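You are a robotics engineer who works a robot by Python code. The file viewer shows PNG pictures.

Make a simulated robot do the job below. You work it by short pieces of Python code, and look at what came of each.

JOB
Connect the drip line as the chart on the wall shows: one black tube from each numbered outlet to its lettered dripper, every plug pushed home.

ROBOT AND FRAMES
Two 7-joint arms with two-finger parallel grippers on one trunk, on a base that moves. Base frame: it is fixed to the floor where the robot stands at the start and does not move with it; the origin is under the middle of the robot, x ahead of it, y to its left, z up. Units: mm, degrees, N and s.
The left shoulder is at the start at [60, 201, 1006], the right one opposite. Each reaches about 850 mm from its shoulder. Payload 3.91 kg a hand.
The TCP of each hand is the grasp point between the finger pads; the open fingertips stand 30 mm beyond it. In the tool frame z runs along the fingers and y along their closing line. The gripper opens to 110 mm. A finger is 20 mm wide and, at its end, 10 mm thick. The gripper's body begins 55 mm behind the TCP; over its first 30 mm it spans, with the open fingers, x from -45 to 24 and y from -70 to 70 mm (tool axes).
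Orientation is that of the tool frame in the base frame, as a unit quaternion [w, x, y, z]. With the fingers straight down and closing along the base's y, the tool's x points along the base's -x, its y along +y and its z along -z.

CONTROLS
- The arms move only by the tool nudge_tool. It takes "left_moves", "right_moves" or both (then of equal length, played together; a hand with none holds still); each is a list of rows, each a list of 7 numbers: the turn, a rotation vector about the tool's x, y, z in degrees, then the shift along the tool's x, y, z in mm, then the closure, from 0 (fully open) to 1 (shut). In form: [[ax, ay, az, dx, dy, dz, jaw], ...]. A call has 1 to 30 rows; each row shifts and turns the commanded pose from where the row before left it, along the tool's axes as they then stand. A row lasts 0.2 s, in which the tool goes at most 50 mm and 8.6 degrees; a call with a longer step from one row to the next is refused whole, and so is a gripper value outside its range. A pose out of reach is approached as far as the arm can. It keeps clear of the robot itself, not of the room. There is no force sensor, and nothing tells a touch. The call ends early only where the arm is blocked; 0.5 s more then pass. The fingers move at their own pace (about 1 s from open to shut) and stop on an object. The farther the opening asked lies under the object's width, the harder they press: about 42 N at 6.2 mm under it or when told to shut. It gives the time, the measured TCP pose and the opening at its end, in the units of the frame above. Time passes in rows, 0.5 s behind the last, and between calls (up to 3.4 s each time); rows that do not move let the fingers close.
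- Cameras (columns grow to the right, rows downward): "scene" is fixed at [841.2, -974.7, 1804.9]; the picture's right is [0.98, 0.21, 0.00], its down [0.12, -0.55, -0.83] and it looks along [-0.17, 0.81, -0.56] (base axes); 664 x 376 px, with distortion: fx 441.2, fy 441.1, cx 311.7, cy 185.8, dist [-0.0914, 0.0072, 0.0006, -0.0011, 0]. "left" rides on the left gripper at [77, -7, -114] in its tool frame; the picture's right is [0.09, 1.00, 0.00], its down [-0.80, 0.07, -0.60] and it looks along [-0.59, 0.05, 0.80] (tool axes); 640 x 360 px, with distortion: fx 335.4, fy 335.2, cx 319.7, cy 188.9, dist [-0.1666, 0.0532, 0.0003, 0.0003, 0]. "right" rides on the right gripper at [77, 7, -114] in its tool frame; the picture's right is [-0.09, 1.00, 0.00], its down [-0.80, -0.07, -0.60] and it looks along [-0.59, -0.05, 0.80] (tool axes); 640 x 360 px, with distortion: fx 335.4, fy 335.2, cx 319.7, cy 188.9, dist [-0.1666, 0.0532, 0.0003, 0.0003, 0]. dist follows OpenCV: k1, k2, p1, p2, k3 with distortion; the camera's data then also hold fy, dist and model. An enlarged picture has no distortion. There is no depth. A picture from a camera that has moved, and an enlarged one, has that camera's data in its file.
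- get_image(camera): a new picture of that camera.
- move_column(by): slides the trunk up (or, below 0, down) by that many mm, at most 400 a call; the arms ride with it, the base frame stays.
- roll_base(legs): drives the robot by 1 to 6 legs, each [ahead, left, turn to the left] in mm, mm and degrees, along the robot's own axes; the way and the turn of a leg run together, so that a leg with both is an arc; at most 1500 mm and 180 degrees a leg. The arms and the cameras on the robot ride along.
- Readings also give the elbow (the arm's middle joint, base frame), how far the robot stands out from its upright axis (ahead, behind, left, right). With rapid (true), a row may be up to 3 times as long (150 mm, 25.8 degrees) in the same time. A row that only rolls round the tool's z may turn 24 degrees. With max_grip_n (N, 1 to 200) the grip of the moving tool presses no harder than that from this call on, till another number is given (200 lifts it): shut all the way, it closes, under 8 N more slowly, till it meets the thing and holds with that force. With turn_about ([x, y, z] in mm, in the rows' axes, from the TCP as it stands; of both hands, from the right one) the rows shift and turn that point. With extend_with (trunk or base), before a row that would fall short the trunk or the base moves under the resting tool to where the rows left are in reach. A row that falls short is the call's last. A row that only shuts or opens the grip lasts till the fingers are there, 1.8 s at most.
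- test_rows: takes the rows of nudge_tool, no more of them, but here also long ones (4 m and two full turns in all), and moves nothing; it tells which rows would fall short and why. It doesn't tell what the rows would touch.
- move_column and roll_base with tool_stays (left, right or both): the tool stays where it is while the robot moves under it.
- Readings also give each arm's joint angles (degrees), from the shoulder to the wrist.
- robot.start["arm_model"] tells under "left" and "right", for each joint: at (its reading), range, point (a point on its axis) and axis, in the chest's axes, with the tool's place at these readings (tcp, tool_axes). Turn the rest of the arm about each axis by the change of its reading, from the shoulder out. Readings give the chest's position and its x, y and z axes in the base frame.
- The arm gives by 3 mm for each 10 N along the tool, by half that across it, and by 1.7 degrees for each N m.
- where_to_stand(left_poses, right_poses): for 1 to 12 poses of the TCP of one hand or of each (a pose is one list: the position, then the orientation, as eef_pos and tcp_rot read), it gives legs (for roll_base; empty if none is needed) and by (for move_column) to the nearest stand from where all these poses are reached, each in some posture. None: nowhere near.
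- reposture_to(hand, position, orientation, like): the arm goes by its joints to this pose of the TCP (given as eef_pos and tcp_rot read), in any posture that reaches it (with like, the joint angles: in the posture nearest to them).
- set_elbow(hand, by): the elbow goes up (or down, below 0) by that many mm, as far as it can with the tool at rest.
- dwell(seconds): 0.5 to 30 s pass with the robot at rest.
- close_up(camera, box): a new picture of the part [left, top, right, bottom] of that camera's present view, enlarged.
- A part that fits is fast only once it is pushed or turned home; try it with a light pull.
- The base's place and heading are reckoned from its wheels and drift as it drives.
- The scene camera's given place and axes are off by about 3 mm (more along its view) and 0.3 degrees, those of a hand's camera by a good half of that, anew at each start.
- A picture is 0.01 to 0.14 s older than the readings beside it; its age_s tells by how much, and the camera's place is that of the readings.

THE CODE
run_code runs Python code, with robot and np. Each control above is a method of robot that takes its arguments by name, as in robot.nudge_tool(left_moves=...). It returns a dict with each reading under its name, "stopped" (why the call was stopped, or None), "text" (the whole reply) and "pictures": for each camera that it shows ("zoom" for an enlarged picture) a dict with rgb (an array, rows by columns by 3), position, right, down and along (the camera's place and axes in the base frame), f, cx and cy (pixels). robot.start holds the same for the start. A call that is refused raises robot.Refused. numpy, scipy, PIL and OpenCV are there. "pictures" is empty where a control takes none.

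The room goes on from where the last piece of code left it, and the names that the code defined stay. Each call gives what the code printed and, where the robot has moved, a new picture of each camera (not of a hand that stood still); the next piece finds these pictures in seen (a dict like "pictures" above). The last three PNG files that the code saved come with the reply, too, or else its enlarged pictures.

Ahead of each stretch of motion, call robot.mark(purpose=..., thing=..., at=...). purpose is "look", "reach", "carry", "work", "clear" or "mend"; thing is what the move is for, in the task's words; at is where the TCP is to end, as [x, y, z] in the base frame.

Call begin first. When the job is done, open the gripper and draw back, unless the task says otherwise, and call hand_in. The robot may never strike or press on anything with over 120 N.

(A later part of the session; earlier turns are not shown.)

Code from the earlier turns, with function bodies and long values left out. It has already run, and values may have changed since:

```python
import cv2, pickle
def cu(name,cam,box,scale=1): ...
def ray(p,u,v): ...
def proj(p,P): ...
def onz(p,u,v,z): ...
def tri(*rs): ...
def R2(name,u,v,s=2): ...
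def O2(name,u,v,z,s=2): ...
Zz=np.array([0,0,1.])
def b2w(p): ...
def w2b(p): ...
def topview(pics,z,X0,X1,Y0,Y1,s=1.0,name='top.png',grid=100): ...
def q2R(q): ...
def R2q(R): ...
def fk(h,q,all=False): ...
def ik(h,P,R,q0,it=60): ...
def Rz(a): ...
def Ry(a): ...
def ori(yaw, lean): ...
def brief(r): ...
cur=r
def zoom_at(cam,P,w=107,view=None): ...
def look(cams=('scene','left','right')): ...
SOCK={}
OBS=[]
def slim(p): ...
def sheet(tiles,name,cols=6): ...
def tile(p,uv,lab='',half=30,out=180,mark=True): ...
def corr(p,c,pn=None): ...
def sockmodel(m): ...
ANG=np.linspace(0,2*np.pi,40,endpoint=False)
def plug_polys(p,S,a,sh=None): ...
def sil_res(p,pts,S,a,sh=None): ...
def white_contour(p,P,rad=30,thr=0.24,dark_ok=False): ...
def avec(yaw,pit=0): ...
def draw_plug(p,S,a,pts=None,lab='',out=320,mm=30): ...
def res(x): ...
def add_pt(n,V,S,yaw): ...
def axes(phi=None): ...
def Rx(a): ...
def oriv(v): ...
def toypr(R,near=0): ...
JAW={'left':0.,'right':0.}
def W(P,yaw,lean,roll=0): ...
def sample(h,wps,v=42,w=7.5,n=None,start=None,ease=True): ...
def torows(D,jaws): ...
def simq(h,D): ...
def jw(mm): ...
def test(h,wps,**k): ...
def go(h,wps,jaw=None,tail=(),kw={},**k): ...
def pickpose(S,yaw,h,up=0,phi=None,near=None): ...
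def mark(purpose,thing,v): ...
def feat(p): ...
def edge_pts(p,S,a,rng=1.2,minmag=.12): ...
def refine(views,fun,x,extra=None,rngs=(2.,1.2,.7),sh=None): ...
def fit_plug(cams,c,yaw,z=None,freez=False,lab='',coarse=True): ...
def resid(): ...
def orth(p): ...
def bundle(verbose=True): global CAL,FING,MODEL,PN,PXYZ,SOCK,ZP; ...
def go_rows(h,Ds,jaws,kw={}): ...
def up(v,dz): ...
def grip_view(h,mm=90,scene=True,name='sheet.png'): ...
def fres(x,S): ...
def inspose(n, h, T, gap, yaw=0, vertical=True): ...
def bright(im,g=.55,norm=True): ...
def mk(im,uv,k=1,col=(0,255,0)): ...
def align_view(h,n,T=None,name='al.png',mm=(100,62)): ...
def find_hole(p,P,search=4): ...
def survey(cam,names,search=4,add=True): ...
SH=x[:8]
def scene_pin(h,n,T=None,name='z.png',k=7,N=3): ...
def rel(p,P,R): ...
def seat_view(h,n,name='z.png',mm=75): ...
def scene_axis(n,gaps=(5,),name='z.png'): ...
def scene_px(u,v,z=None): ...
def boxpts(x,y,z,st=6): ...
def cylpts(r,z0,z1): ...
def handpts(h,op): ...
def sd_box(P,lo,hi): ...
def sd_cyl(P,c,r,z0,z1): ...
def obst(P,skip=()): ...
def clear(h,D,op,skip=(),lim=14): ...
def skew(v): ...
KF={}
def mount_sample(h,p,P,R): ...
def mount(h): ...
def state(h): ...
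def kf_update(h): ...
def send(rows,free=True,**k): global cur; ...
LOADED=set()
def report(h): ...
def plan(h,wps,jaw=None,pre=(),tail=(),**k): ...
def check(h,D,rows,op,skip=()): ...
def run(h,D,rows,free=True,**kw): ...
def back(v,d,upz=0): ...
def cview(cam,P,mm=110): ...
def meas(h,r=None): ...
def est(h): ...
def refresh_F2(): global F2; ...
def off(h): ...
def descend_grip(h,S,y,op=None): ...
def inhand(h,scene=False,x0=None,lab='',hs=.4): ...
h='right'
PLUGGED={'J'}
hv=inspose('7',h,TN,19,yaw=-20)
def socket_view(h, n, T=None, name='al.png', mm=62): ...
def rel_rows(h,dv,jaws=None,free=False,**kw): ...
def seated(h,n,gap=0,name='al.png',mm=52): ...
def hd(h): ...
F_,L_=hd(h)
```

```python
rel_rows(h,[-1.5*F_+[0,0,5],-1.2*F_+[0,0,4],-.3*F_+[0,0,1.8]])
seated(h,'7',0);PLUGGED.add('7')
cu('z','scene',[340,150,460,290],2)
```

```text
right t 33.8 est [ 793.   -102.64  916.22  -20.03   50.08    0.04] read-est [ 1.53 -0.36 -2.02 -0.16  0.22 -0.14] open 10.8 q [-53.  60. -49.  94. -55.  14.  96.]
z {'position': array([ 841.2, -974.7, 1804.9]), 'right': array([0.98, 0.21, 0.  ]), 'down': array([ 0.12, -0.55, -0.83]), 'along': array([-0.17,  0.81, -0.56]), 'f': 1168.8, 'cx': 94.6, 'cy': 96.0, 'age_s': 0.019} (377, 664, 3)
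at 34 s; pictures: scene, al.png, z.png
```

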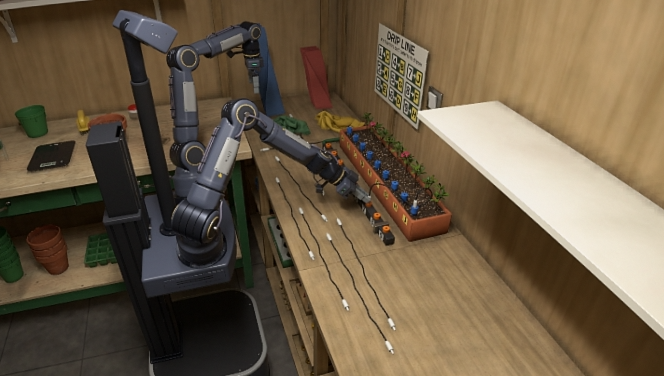

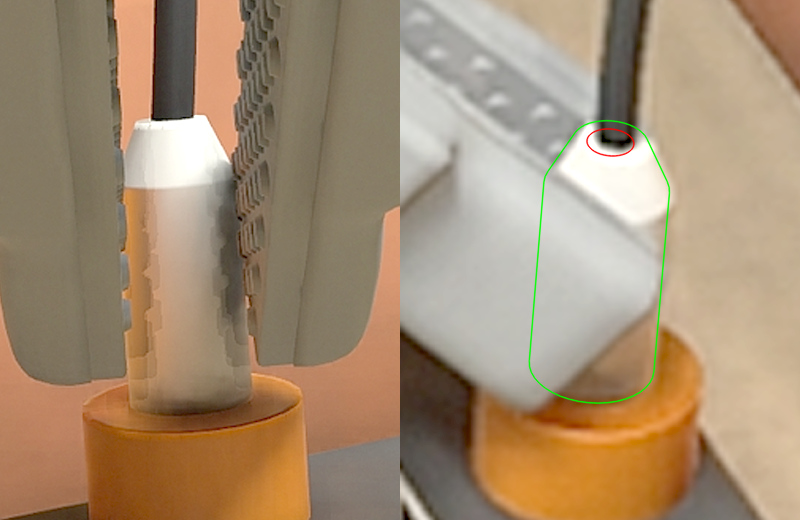

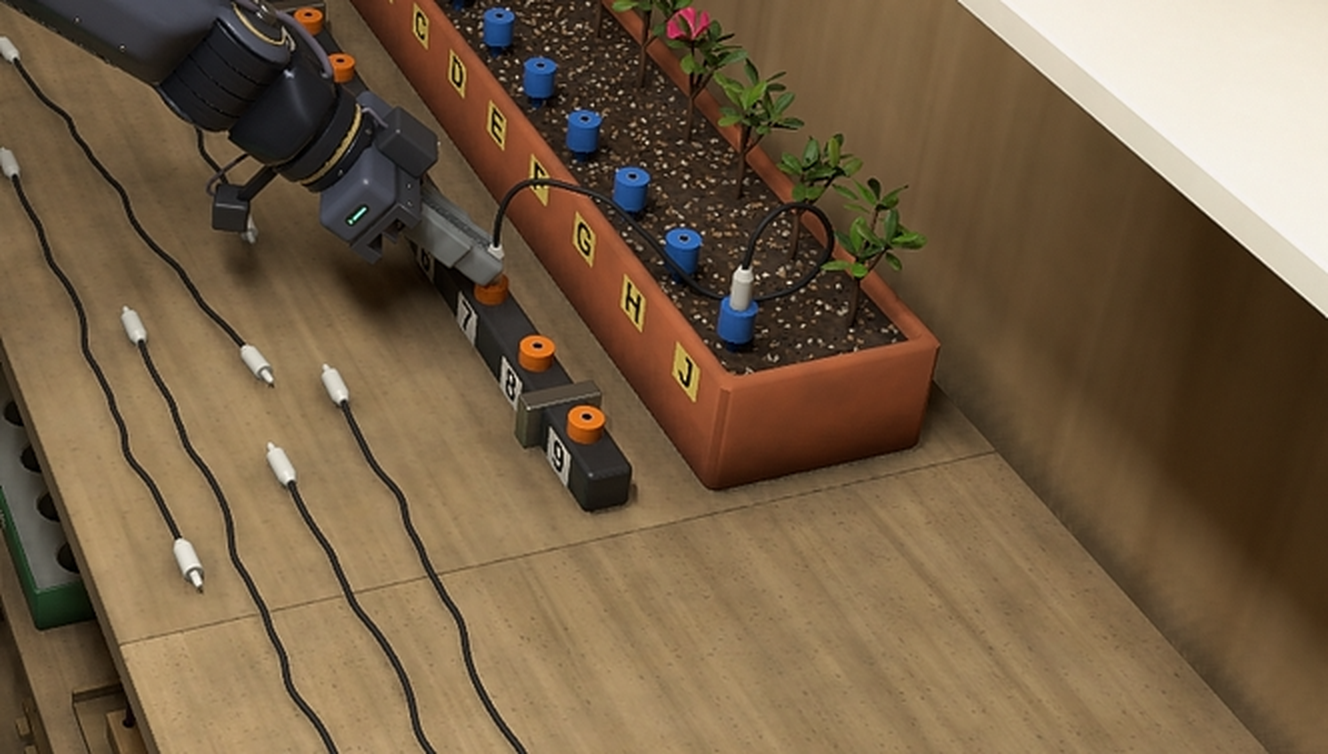

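```python
def tile_small(t,n=220): return [cv2.resize(k,(n,n),interpolation=cv2.INTER_AREA) for k in t]
def release_to(h,g,mid=None,op=34,H=45,skip=(),label='',bk=45,dry=False):
    s0=state(h);hv=up(g,H)
    wps=[back(s0,bk,6)]+(mid or [])+[hv]
    D,rows=plan(h,wps,jaw=lambda n:[jw(26)]*3+[jw(op)]*(n-3),pre=[jw(26)])
    if check(h,D,rows,30,skip=skip) and not dry:
        LOADED.discard(h);mark('reach',label,g);run(h,D,rows);return True
S,y,t,V=fit_plug(['scene'],(699,-147),90,lab='T8L')
g=pickpose(S,y,h,near=-80);print(g)
if release_to(h,g,[W([735,-125,965],-55,5)],skip='7',label='plug of the black tube for dripper H'):
    S,y,t,V=fit_plug([h,'scene'],S[:2]-10*w2b(avec(y))[:2],y,lab='T8L',coarse=False);sheet(tile_small(t),'sheet.png',2)
    cu('z','scene',[340,150,460,290],2)
```

```text
T8L ['scene'] shoulder [ 696.43 -132.47  847.05] yaw 89.0 med 0.07
[ 695.93 -161.07  870.05  -91.01  -40.      0.  ]
clear {}
19 rows; every row is in reach | q min [-57.  39. -48.  69. -54.  17.  67.] max [  1.  56. -10.  98.  29.  73.  95.] step 10.0
right t 38.4 est [ 695.65 -161.09  914.69  -91.02  -40.02    0.06] read-est [-0.62 -0.08 -0.59 -0.02 -0.05  0.12] open 33.7 q [  0.  38. -11.  86.  30.  62.  66.]
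T8L ['right', 'scene'] shoulder [ 698.19 -131.55  847.05] yaw 89.2 med 0.07
z {'position': array([ 841.2, -974.7, 1804.9]), 'right': array([0.98, 0.21, 0.  ]), 'down': array([ 0.12, -0.55, -0.83]), 'along': array([-0.17,  0.81, -0.56]), 'f': 1168.8, 'cx': 94.6, 'cy': 96.0, 'age_s': 0.015} (377, 664, 3)
at 38 s; pictures: scene, right, sheet.png, z.png
```

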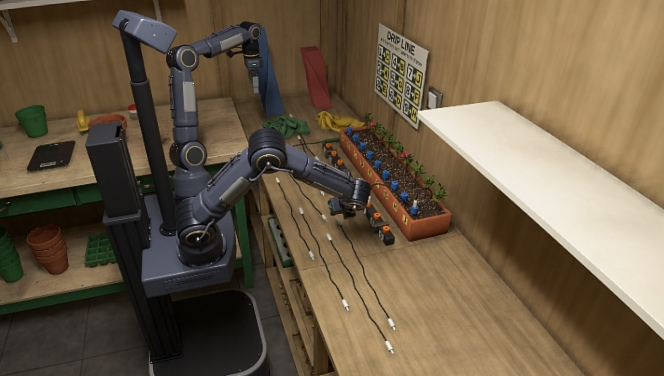

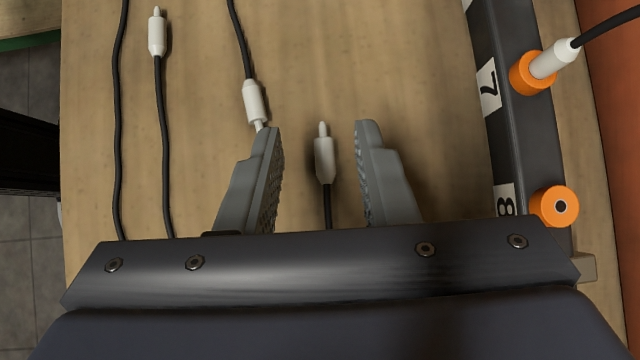

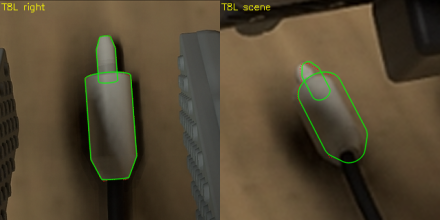

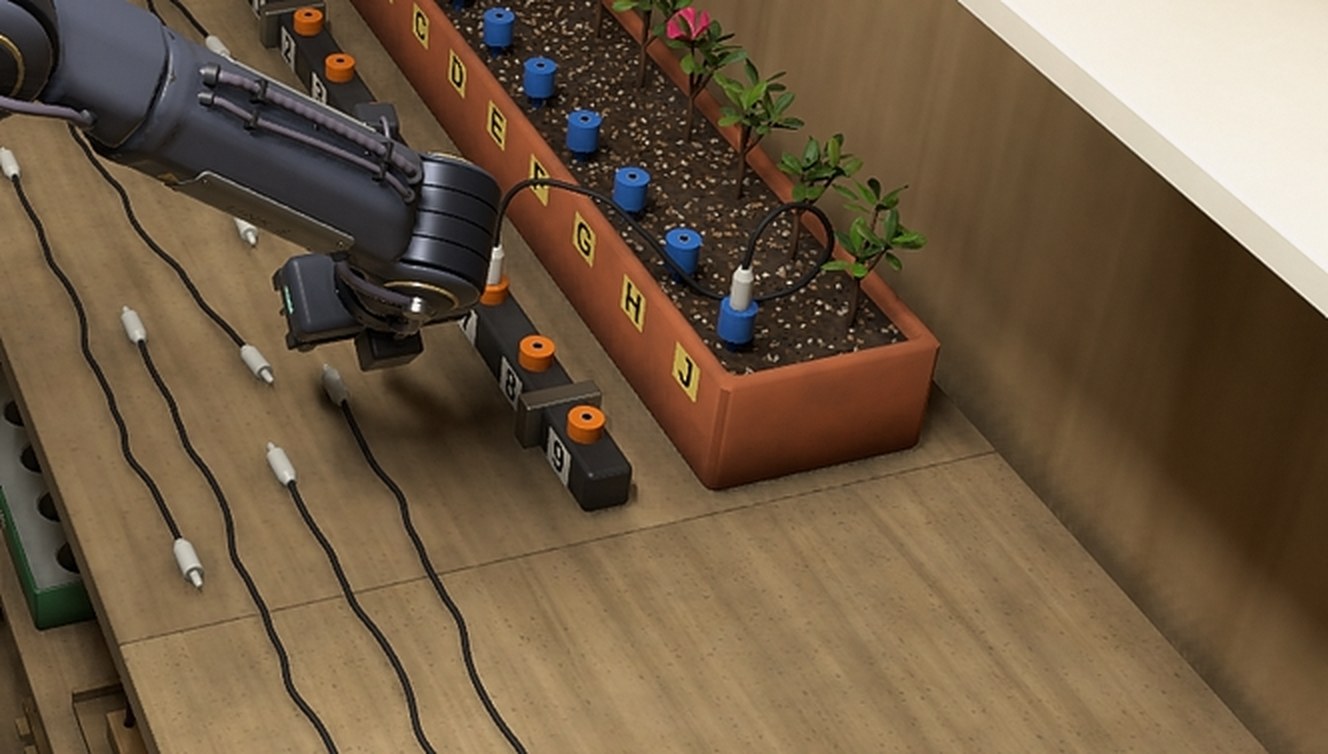

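```python
SA=28.1
descend_grip(h,S,y)
xh,TH,t=inhand(h);sheet(tile_small(t,300),'sheet.png',1)
TN=(TH[0],axes()[0]);s0=state(h)
hv=inspose('H',h,TN,22,yaw=-8)
wps=[W(s0[:3]+[0,0,45],-87,-34),W([750,-170,1000],-45,8),W(hv[:3]+[-40,0,35],-13,44),hv]
D,rows=plan(h,wps);check(h,D,rows,11)
```

```text
right t 40.4 est [ 697.54 -159.39  870.17  -90.78  -40.01   -0.01] read-est [-0.73  0.67  0.33 -0.02 -0.03 -0.  ] open 10.5 q [  3.  43. -10.  86.  32.  58.  62.]
right in hand a,h,y,pitch,yaw [ 27.41 -22.79   0.68  -0.19  -0.12] med 0.05
clear {}
19 rows; every row is in reach | q min [-29.  39. -24.  67. -39.  20.  44.] max [ -0.  46. -12.  85.  29.  77.  72.] step 8.0
at 40 s; pictures: scene, right, sheet.png
```

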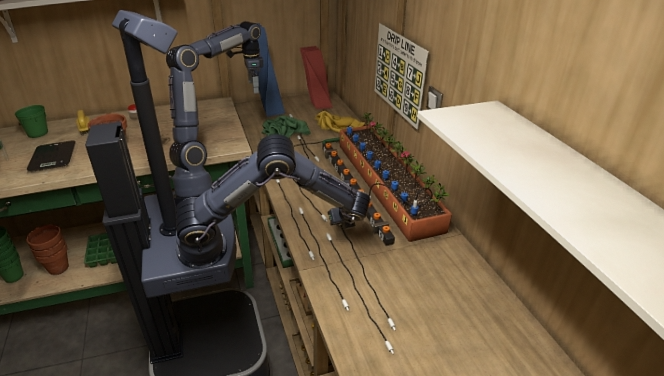

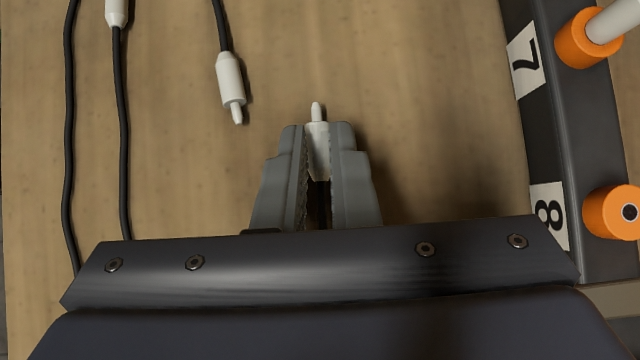

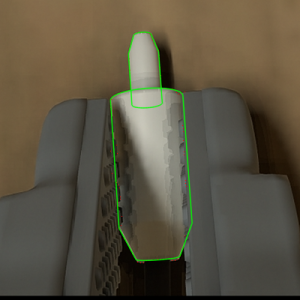

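```python
SA=28.6
def localize(h,names):
    # camera pose of this stop from the sockets in view
    tl=survey(h,names);bundle(False);print('pose fix',PN.get((h,cur['clock'])),'model',MODEL);return tl
mark('carry','plug of the black tube to dripper H',up(hv,-22))
run(h,D,rows)
tl=localize(h,['F','G','H']);sheet(tl,'sheet.png')
socket_view(h,'H');cu('z','scene',[340,150,460,290],2)
```

```text
right t 44.6 est [ 889.75 -178.85  997.4    -7.88   49.94   -0.06] read-est [ 0.19  3.   -0.5   0.16 -0.16 -0.06] open 10.5 q [-24.  46. -24.  73. -39.  20.  44.]
right F off mm [-2.74  2.26] 1.49
right G off mm [-1.27  1.38] 0.62
right H off mm [-0.88  1.08] 0.92
pose fix [-0.5   0.18 -0.27 -0.03  0.03  0.08] model [814.22  37.4  884.96   0.03   0.01   0.73  74.    95.06   0.19  63.91]
shoulder-socket [-0.08  2.5  20.84] tip [-0.1   2.49  9.84] 11.3 px/mm
z {'position': array([ 841.2, -974.7, 1804.9]), 'right': array([0.98, 0.21, 0.  ]), 'down': array([ 0.12, -0.55, -0.83]), 'along': array([-0.17,  0.81, -0.56]), 'f': 1168.8, 'cx': 94.6, 'cy': 96.0, 'age_s': 0.025} (377, 664, 3)
at 46 s; pictures: scene, right, sheet.png, al.png, z.png
```

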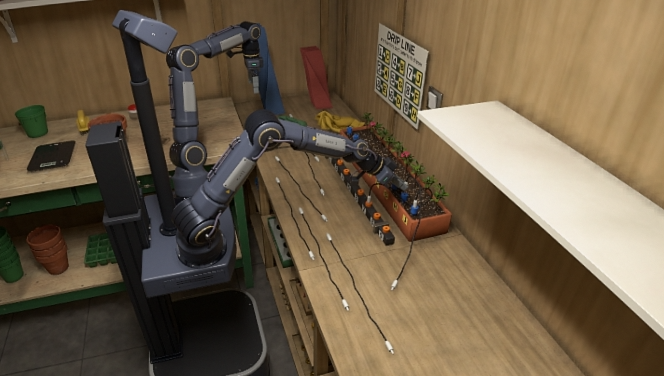

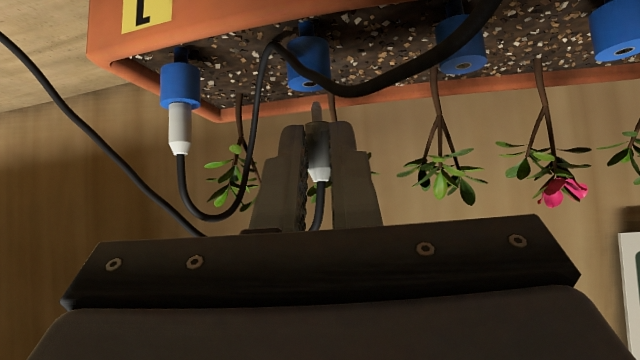

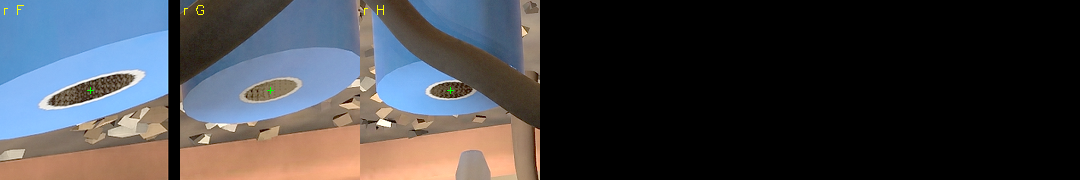

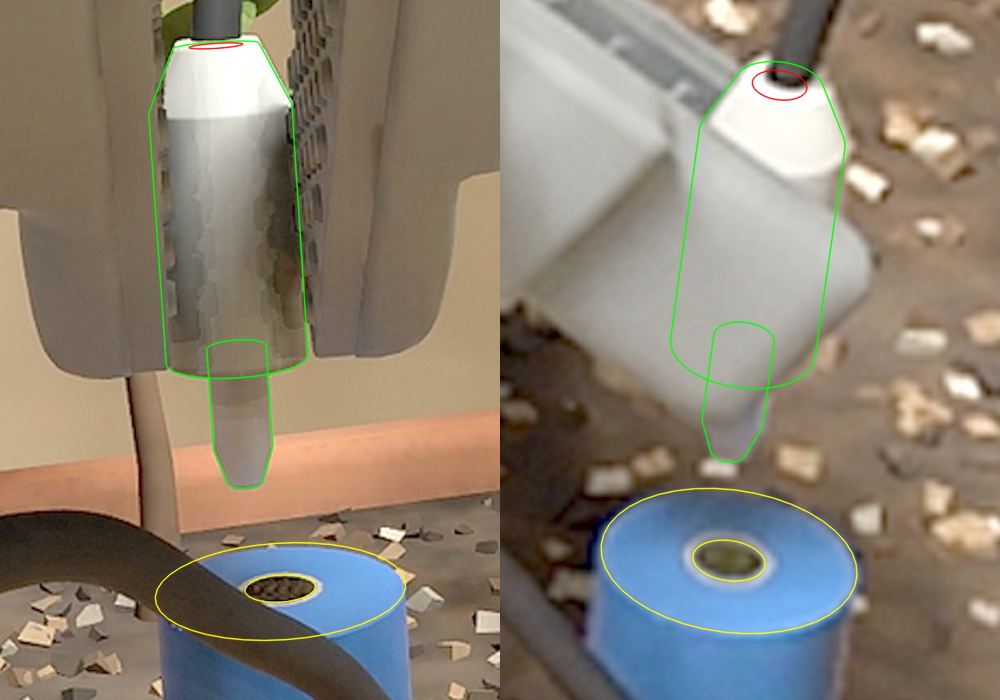

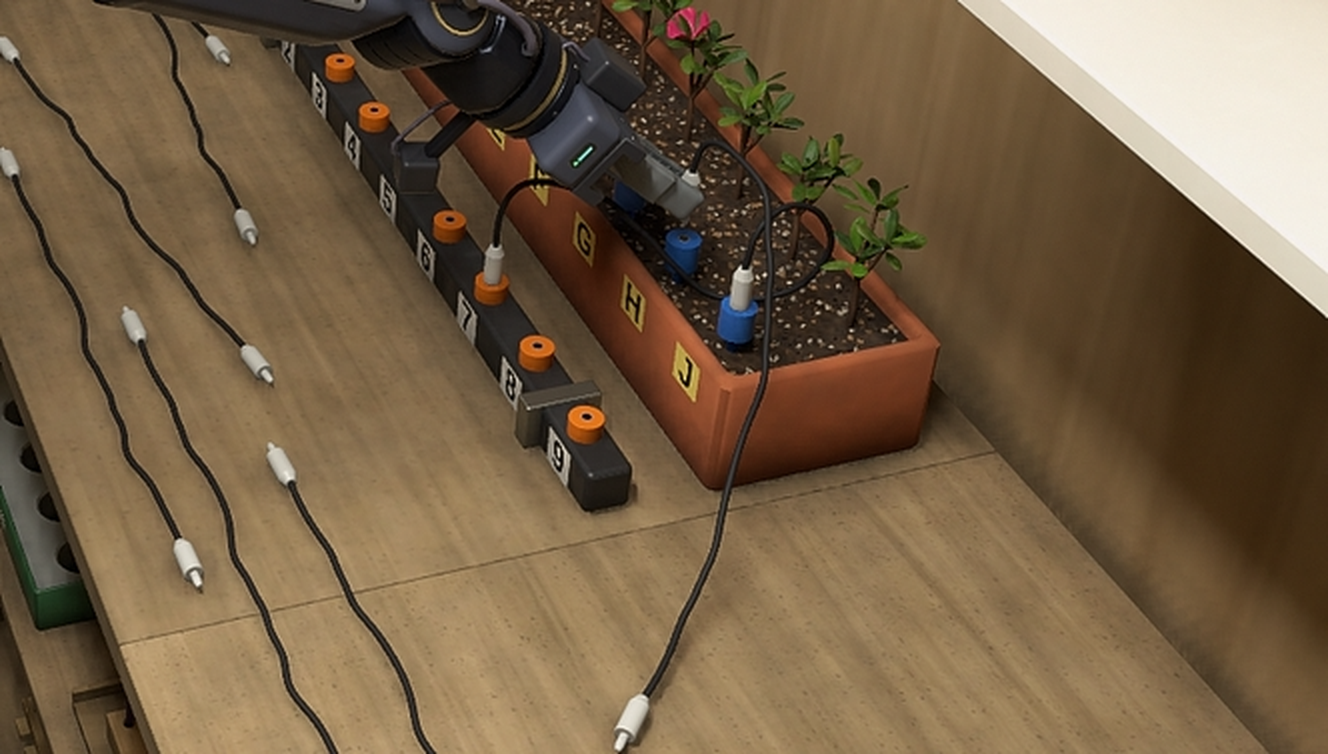

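```python
INS={}
def lead_in(h,n,fwd=0.,lat=0.,dz=0.,to=5.5):
    # fwd, lat, dz: where the real plug stands against the model, from the pictures
    P,R=est(h);F_,L_=hd(h);e=P+R@TN[0]-w2b(SOCK[n])+fwd*F_+lat*L_+[0,0,dz];gap=e[2]
    mark('work',f'plug into {"outlet" if n.isdigit() else "dripper"} {n}',np.r_[P-e,0,0,0])
    d1=gap-14.5;INS[h]=dict(gap=to,fwd=.7)
    rel_rows(h,[[-e[0],-e[1],-d1],[0,0,-4.5],.7*F_+[0,0,-(10-to)]])
    seated(h,n,to+1.7)
def press(h,n,top_fwd=0.,top_lat=0.,over=9.4):
    # top_fwd, top_lat: how the plug's top stands off the socket's axis
    F_,L_=hd(h);c=-.7*top_fwd*F_-.8*top_lat*L_;T=INS[h]['gap']+over;f=.28*(over-1.7)
    rel_rows(h,[c+.25*f*F_+[0,0,-.27*T],.3*f*F_+[0,0,-.3*T],.28*f*F_+[0,0,-.27*T],.17*f*F_+[0,0,-.16*T]])
    INS[h].update(gap=-over,fwd=.28*over);seated(h,n,0)
def pull(h,n,extra=1.4):
    F_,L_=hd(h);T=-INS[h]['gap']+extra;f=INS[h]['fwd']+.3
    rel_rows(h,[-.5*f*F_+[0,0,.48*T],-.4*f*F_+[0,0,.37*T],-.1*f*F_+[0,0,.15*T]]);INS[h].update(gap=extra,fwd=-.3)
    seated(h,n,0,'pull.png');PLUGGED.add(n)
lead_in(h,'H',fwd=.4)
```

```text
right t 46.5 est [ 890.13 -181.39  982.06   -7.88   49.94   -0.06] read-est [-1.13  0.25  4.14  0.11  0.17 -0.22] open 10.5 q [-23.  47. -25.  74. -39.  18.  44.]
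at 46 s; pictures: scene, right, al.png
```

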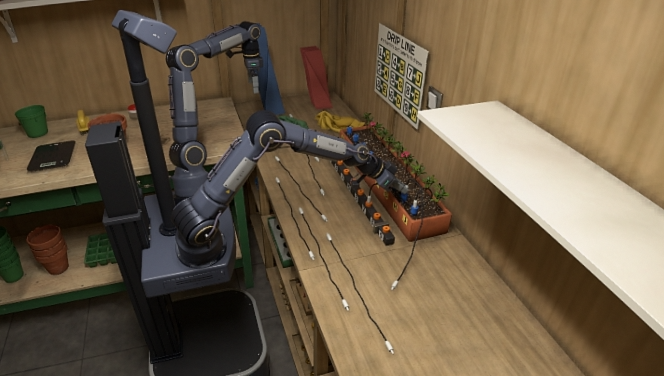

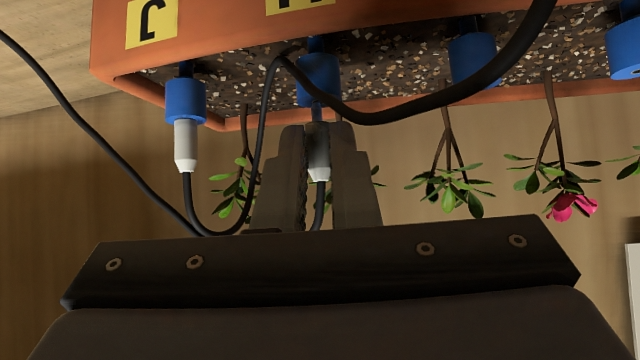

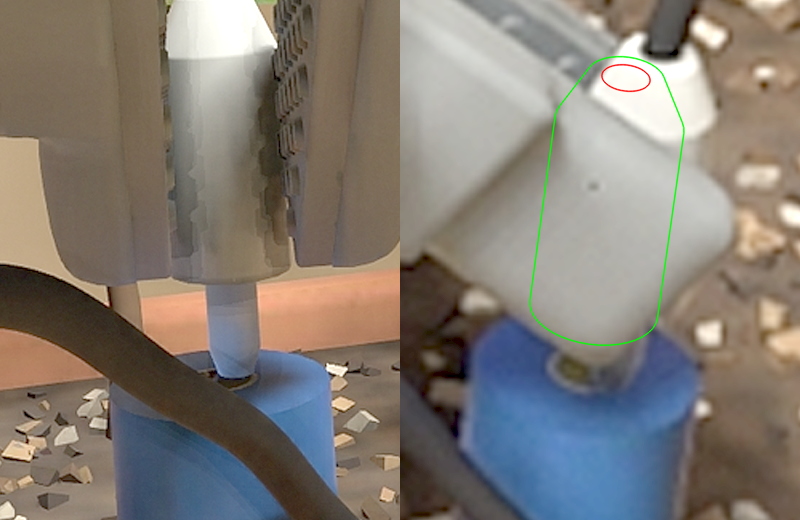

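```python
F_,L_=hd(h)
mark('mend','plug into dripper H',up(state(h),8))
LOADED.discard(h)
rel_rows(h,[-.7*F_+[0,0,6],-2.0*F_+.4*L_+[0,0,2.5]],free=True)
tl=localize(h,['F','G','H'])
socket_view(h,'H')
```

```text
right t 47.2 est [ 887.7  -180.82  990.91   -7.85   49.91   -0.07] read-est [ 0.53 -0.7   1.19  0.13 -0.14 -0.05] open 10.5 q [-23.  46. -25.  74. -39.  19.  44.]
right F off mm [ 2.43 -1.44] 1.28
right G off mm [ 1.78 -1.19] 0.33
right H off mm [ 0.47 -0.95] 0.63
pose fix [ 0.76 -0.14  0.23 -0.   -0.05 -0.03] model [814.13  37.44 884.77   0.02   0.01   0.74  74.    95.09   0.29  63.84]
shoulder-socket [-1.15 -0.82 15.3 ] tip [-1.16 -0.84  4.3 ] 11.3 px/mm
at 47 s; pictures: scene, right, al.png
```

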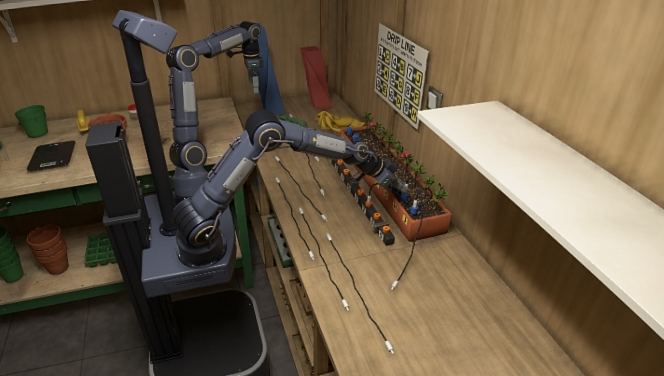

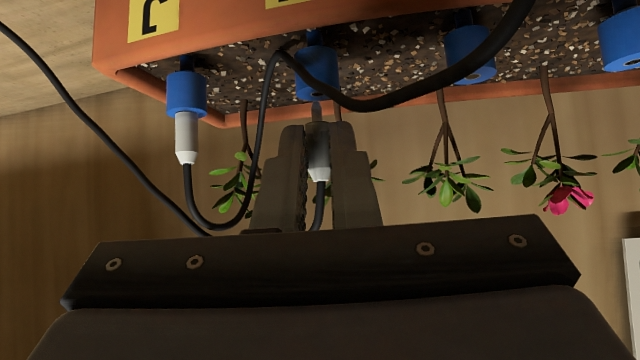

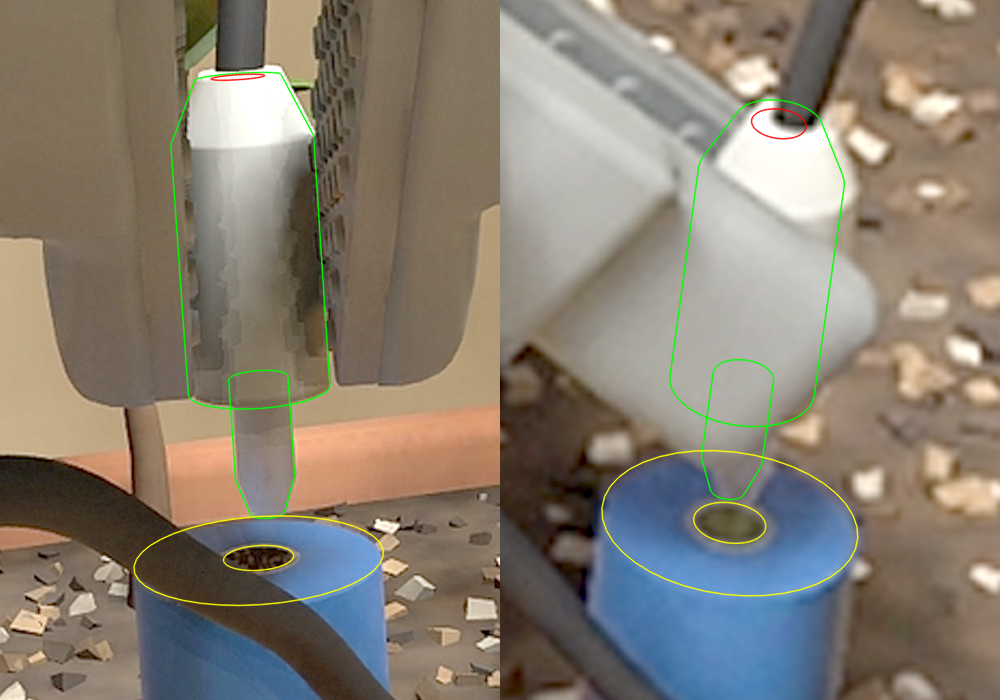

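```python
def forget(h):
    OBS[:]=[o for o in OBS if not(o[0]==h and o[4]==cur['clock'])];PN.pop((h,cur['clock']),None)
def relook(h,names,n):
    look();forget(h);tl=localize(h,names);socket_view(h,n);return tl
tl=relook(h,['F','G','H'],'H')
```

```text
right F off mm [ 1.64 -0.97] 1.23
right G off mm [ 1.49 -0.87] 0.33
right H off mm [ 0.31 -0.71] 0.64
pose fix [ 0.7  -0.16  0.25 -0.   -0.05 -0.03] model [814.14  37.45 884.77   0.02   0.01   0.74  74.    95.1    0.31  63.83]
shoulder-socket [-1.22 -0.82 15.35] tip [-1.23 -0.83  4.35] 11.3 px/mm
at 47 s; pictures: al.png
```

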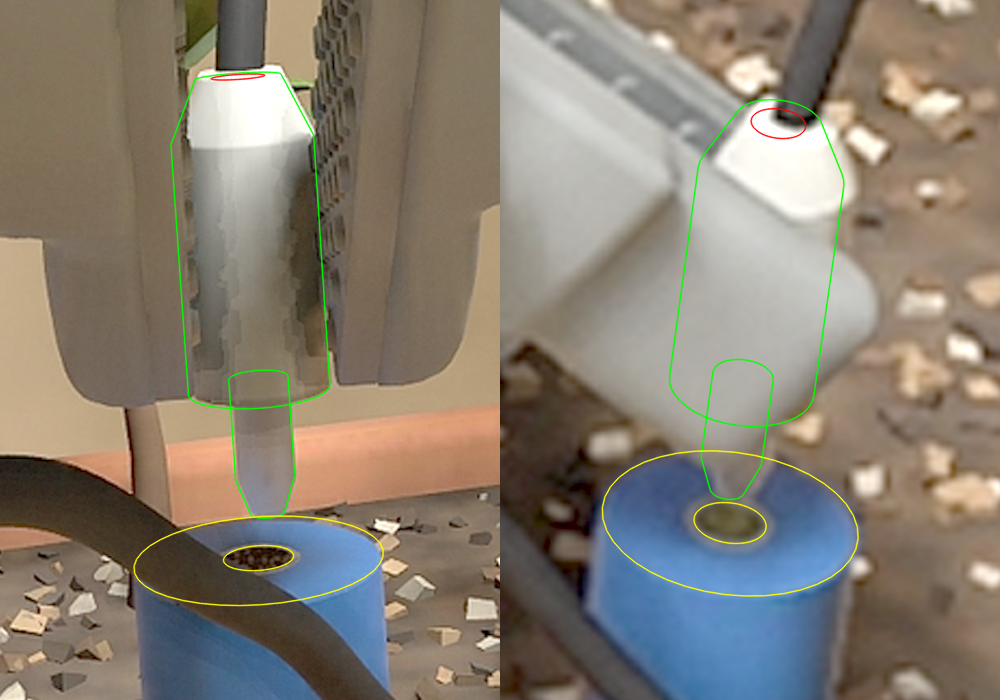

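```python
lead_in(h,'H',fwd=1.3)
```

```text
right t 48.1 est [ 888.32 -179.92  981.07   -7.85   49.91   -0.07] read-est [ 0.46  0.48  1.73  0.18 -0.12  0.06] open 10.5 q [-24.  47. -26.  75. -39.  17.  45.]
at 48 s; pictures: scene, right, al.png
```

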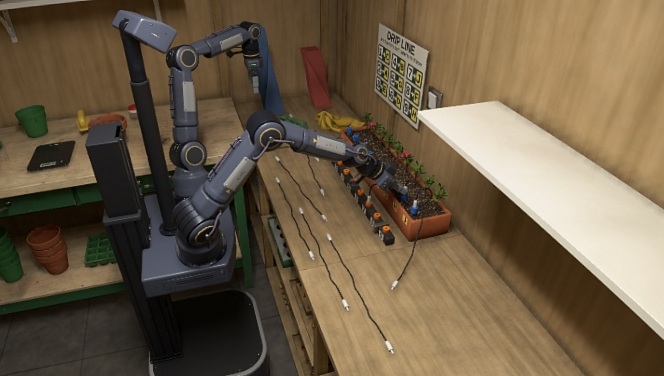

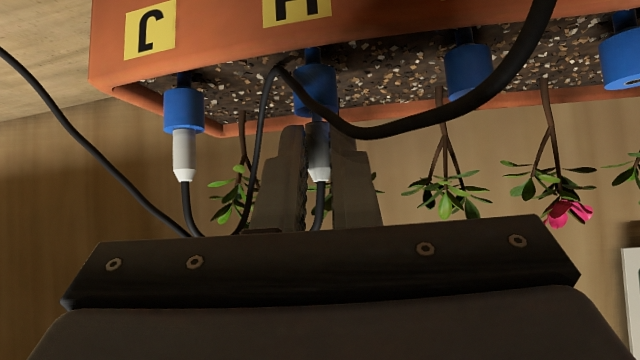

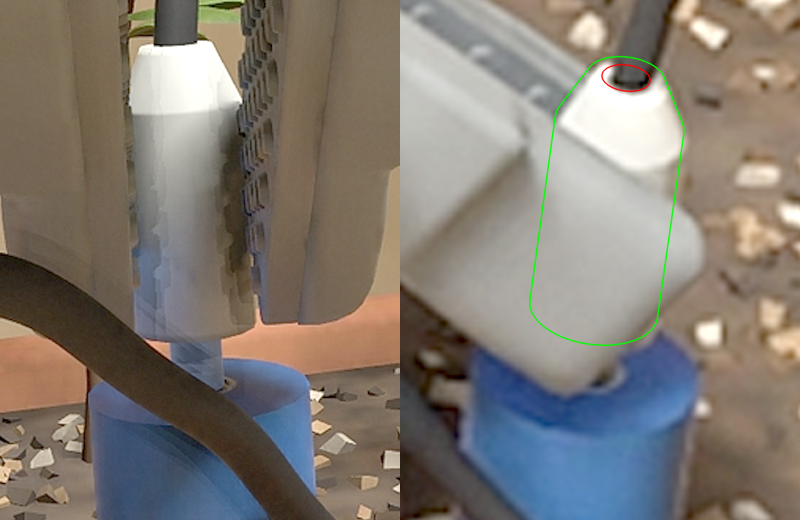

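```python
press(h,'H',top_fwd=.5)
```

```text
right t 49.1 est [ 890.11 -180.17  966.17   -7.85   49.91   -0.07] read-est [-1.88  0.34  8.83  0.28  0.67  0.12] open 10.5 q [-24.  48. -28.  75. -39.  15.  46.]
at 49 s; pictures: scene, right, al.png
```

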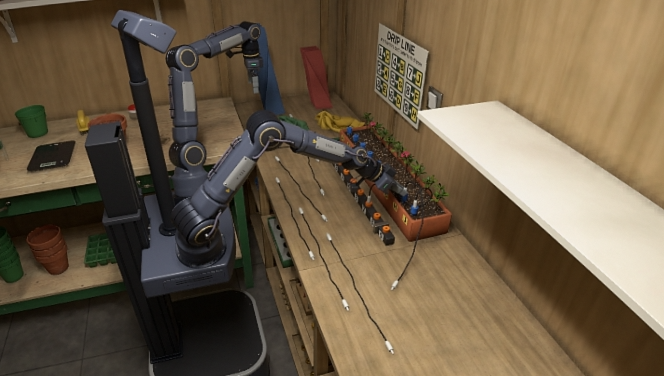

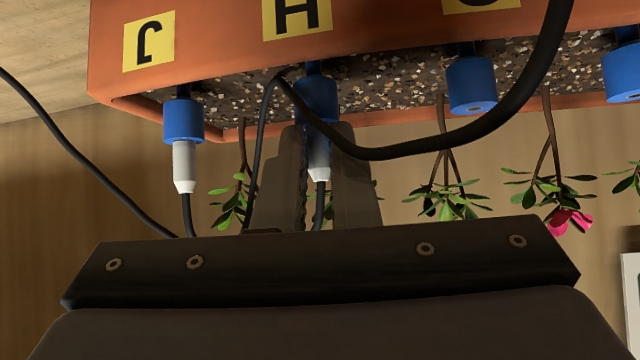

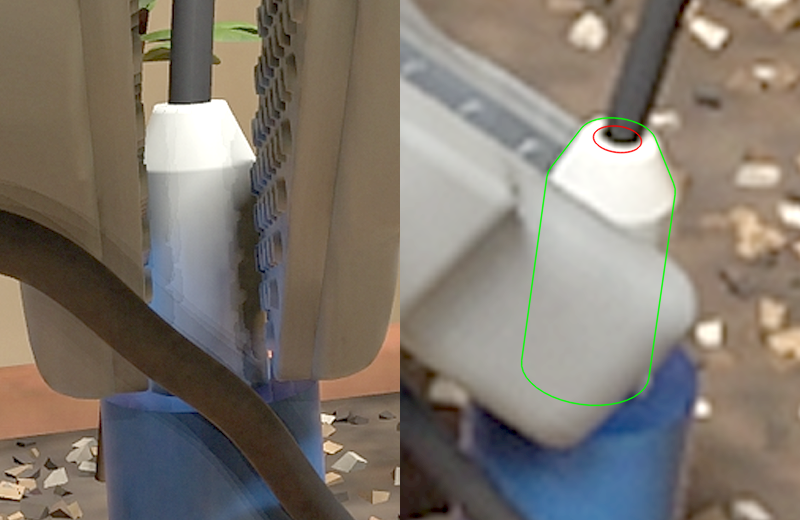

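```python
pull(h,'H')
c=scene_px(394,285);print(c)
S,y,t,V=fit_plug(['scene'],c[:2],-145,lab='T8R');sheet(tile_small(t),'sheet.png',1)
```

```text
right t 49.9 est [ 887.21 -179.76  976.97   -7.85   49.91   -0.07] read-est [ 1.52  0.02 -1.57  0.02 -0.22 -0.24] open 10.5 q [-24.  48. -26.  75. -39.  17.  45.]
[ 754.86 -464.64  847.09]
T8R ['scene'] shoulder [ 749.26 -471.26  847.09] yaw -138.9 med 0.09
at 50 s; pictures: scene, pull.png, sheet.png
```

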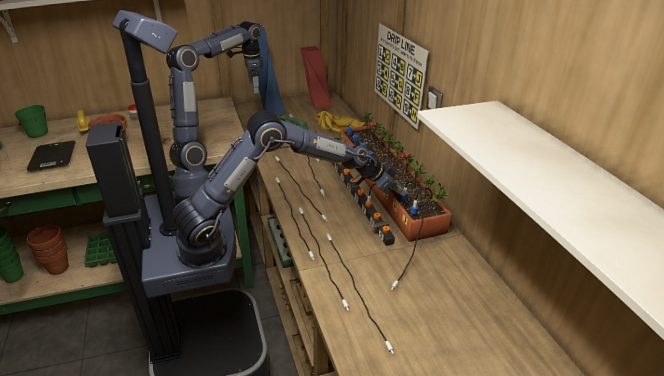

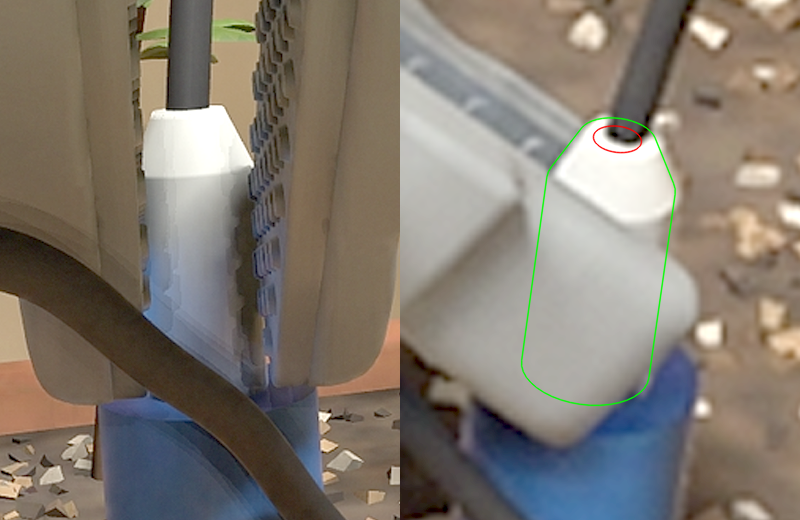

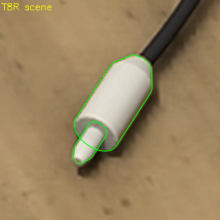

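```python
def pick_mis(S,y,h,mis,near=0,up_=0):
    c=np.array(S)-16*w2b(avec(y));return pickpose(c+16*w2b(avec(y+mis)),y+mis,h,up_,near=near)
for mis in (0,10,15,20):
    g=pick_mis(S,y,h,mis);s0=state(h)
    D,rows=plan(h,[back(s0,45,6),W([770,-310,1020],25,10),up(g,45),g]);print(mis,g);check(h,D,rows,30,'H')
```

```text
0 [ 770.81 -452.46  870.09   41.11  -40.      0.  ]
clear {('fing', 'bench'): (-0.4, 17)}
18 rows; right hand would fall short: row 14, 15, 16 (row 14: joint 6 at its end (1 is at the shoulder); short by 10.0 mm and 3.0 degrees; no clear posture reaches the last pose from here; it does with the base 100.0 mm ahead and 0.0 to the left; it does with the tool turned by [-8.0, -22.0, 19.0] degrees about the base axes; with extend_with the robot looks for a place from which the rows are in reach) | q min [-30.  28. -29.   2. -40.  17. -73.] max [ 15.  90.   6.  87. -18. 115.  46.] step 17.0
10 [ 769.23 -450.93  870.09   51.11  -40.      0.  ]
clear {('fing', 'bench'): (-0.4, 18)}
19 rows; every row is in reach | q min [-30.  28. -29.  15. -46.  17. -67.] max [ 10.  74.   6.  87. -18. 109.  46.] step 15.0
15 [ 768.34 -450.28  870.09   56.11  -40.      0.  ]
clear {('fing', 'bench'): (-0.4, 18)}
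19 rows; every row is in reach | q min [-30.  28. -29.  23. -47.  17. -67.] max [  9.  70.   6.  87. -18. 106.  46.] step 15.0
20 [ 767.41 -449.71  870.09   61.11  -40.      0.  ]
clear {('fing', 'bench'): (-0.4, 19)}
20 rows; every row is in reach | q min [-30.  28. -30.  28. -49.  17. -68.] max [  8.  66.   5.  87. -18. 103.  47.] step 15.0
at 50 s; pictures: scene
```

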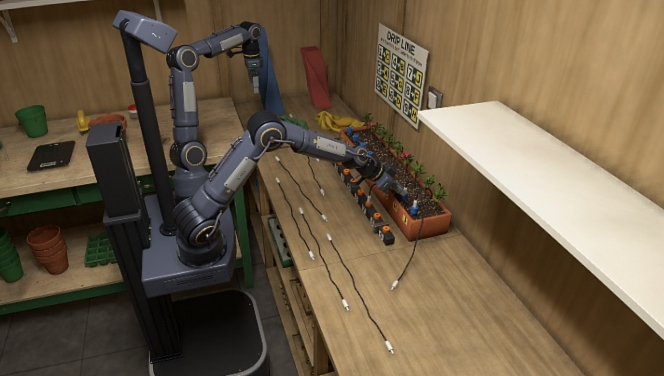

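```python
g=pick_mis(S,y,h,15)
release_to(h,g,[W([765,-310,1015],27,10)],H=38,op=36,skip='H',label='other plug of the black tube for outlet 9')
```

```text
clear {}
19 rows; every row is in reach | q min [-31.  28. -30.  29. -48.  17. -65.] max [  9.  67.   7.  88. -18. 100.  47.] step 15.0
right t 54.5 est [ 768.4  -450.79  908.57   56.12  -40.03    0.04] read-est [ 0.12 -1.08  0.83 -0.03  0.05  0.15] open 36.6 q [  8.  67. -10.  28. -47.  98. -66.]
at 55 s; pictures: scene, right
```

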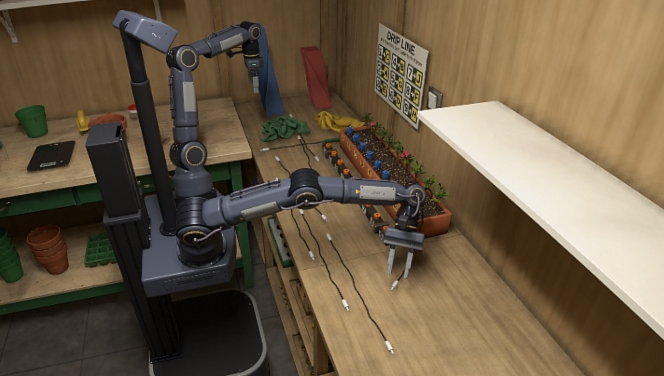

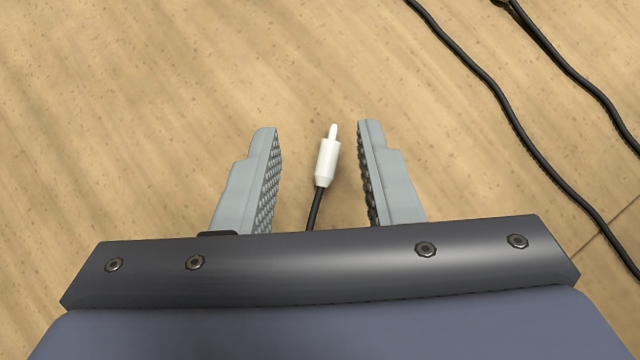

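```python
def measure_grip(h,S,y,mis=0,lab=''):
    look();S,y,t,V=fit_plug([h],S[:2]-10*w2b(avec(y))[:2],y,lab=lab,coarse=False)
    assert len(V[0][1])>80
    c=np.array(S)-16*w2b(avec(y));descend_grip(h,c+16*w2b(avec(y+mis)),y+mis)
    xh,TH,t2=inhand(h);sheet(tile_small(t+t2,280),'sheet.png',2)
    return xh,(TH[0],axes()[0])
xh,TN=measure_grip(h,S,y,15,'T8R')
```

```text
T8R ['right'] shoulder [ 748.69 -468.95  847.09] yaw -139.6 med 0.09
right t 56.3 est [ 768.24 -448.35  870.13   55.38  -40.04    0.05] read-est [ 0.66 -0.31 -0.03 -0.02 -0.15  0.21] open 10.9 q [  9.  70. -10.  29. -46.  95. -63.]
right in hand a,h,y,pitch,yaw [ 28.83 -23.5    0.36  -0.06  -0.16] med 0.07
at 57 s; pictures: scene, right, sheet.png
```

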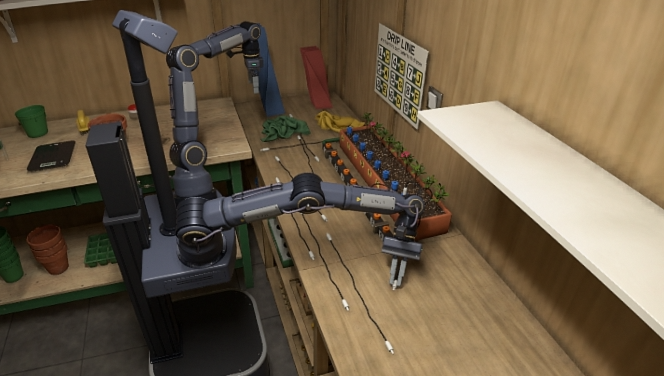

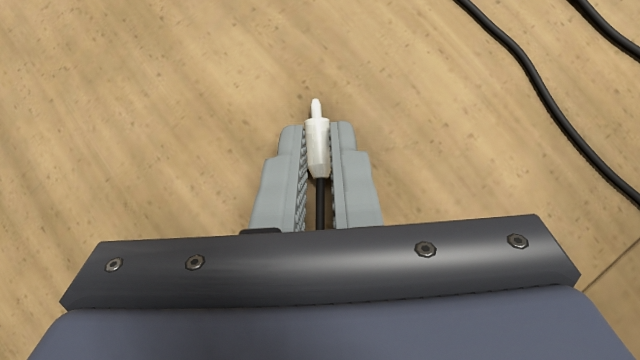

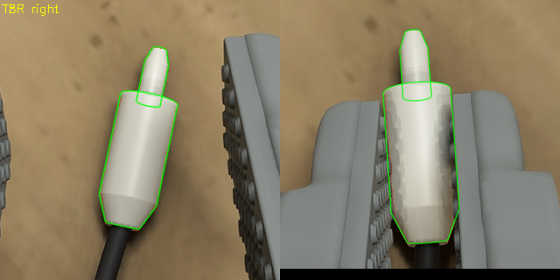

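```python
def carry(h,n,yaw,mid,lift=(0,0,45),gap=17,pre=(-3,0,20),dry=False):
    s0=state(h);hv=inspose(n,h,TN,gap,yaw=yaw);dy=yaw-s0[3]
    wps=[W(s0[:3]+lift,s0[3]+.06*dy,s0[4]+6),W(mid,s0[3]+.52*dy,8),W(hv[:3]+pre,yaw-.05*dy,46),hv]
    D,rows=plan(h,wps)
    if check(h,D,rows,11) and not dry:
        mark('carry',f'plug of the black tube to {"outlet" if n.isdigit() else "dripper"} {n}',up(hv,-gap));run(h,D,rows);return True
carry(h,'9',-28,[745,-345,960],lift=(-10,14,40))
cu('z','scene',[340,150,460,290],1.5);
```

```text
clear {}
18 rows; every row is in reach | q min [-43.  30. -57.  32. -49.   7. -61.] max [ 11.  66.   1.  96. -19.  98.  84.] step 16.0
right t 60.6 est [ 796.91 -247.67  930.67  -28.07   49.95    0.02] read-est [-0.58  0.43  0.33 -0.27 -0.15  0.04] open 10.9 q [-43.  53. -56.  96. -52.   8.  87.]
z {'position': array([ 841.2, -974.7, 1804.9]), 'right': array([0.98, 0.21, 0.  ]), 'down': array([ 0.12, -0.55, -0.83]), 'along': array([-0.17,  0.81, -0.56]), 'f': 1168.8, 'cx': 94.6, 'cy': 96.0, 'age_s': 0.044} (377, 664, 3)
at 61 s; pictures: scene, right, z.png
```

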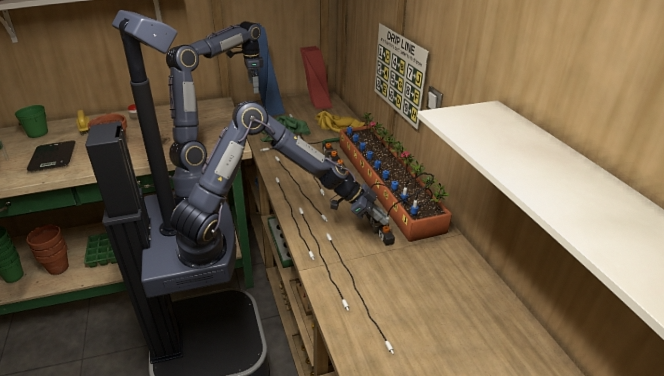

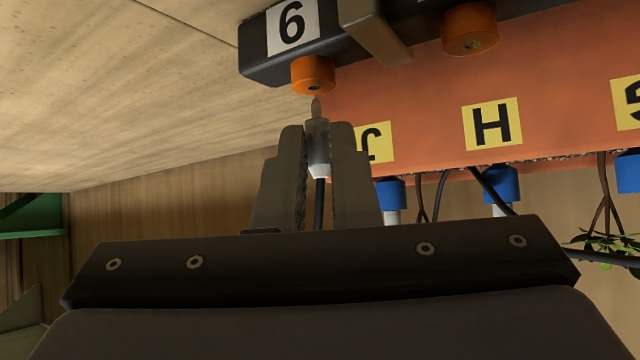

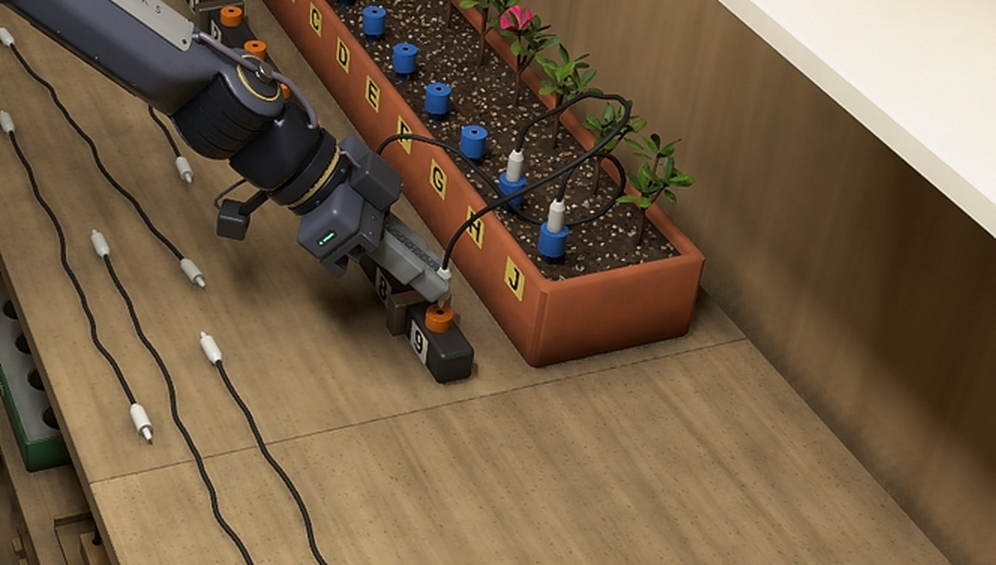

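```python
# drop the socket views that were taken before the arm had settled
OBS[:]=[o for o in OBS if not(o[0]=='right' and o[4]==44.6)]
tl=relook(h,['8','9'],'9')
```

```text
right 8 off mm [-0.03 -0.22] 0.27
right 9 off mm [-0.16  0.07] 0.71
pose fix [ 0.04  0.08 -0.1   0.02  0.02  0.  ] model [813.99  37.45 884.57   0.01   0.01   0.76  74.    95.21   0.53  63.67]
shoulder-socket [-0.03  0.22 17.15] tip [-0.04  0.23  6.15] 11.3 px/mm
at 61 s; pictures: al.png
```

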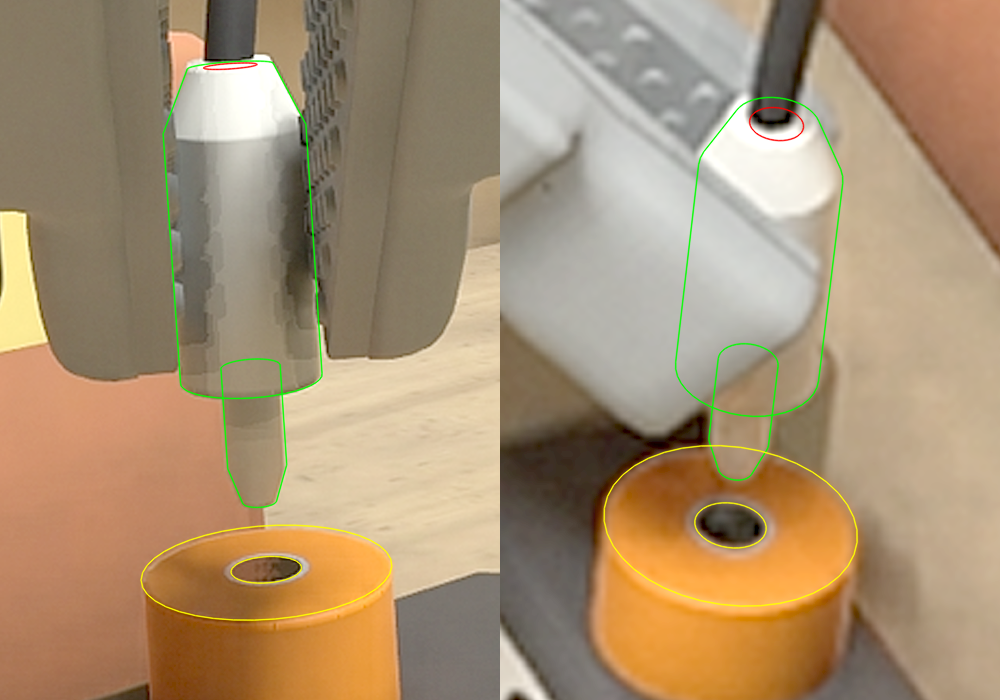

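```python
lead_in(h,'9',fwd=-.1)
```

```text
right t 61.8 est [ 797.65 -248.26  919.03  -28.07   49.95    0.02] read-est [-0.28  0.01  2.17  0.04  0.1  -0.11] open 10.9 q [-43.  56. -58.  97. -52.   6.  89.]
at 62 s; pictures: scene, right, al.png
```

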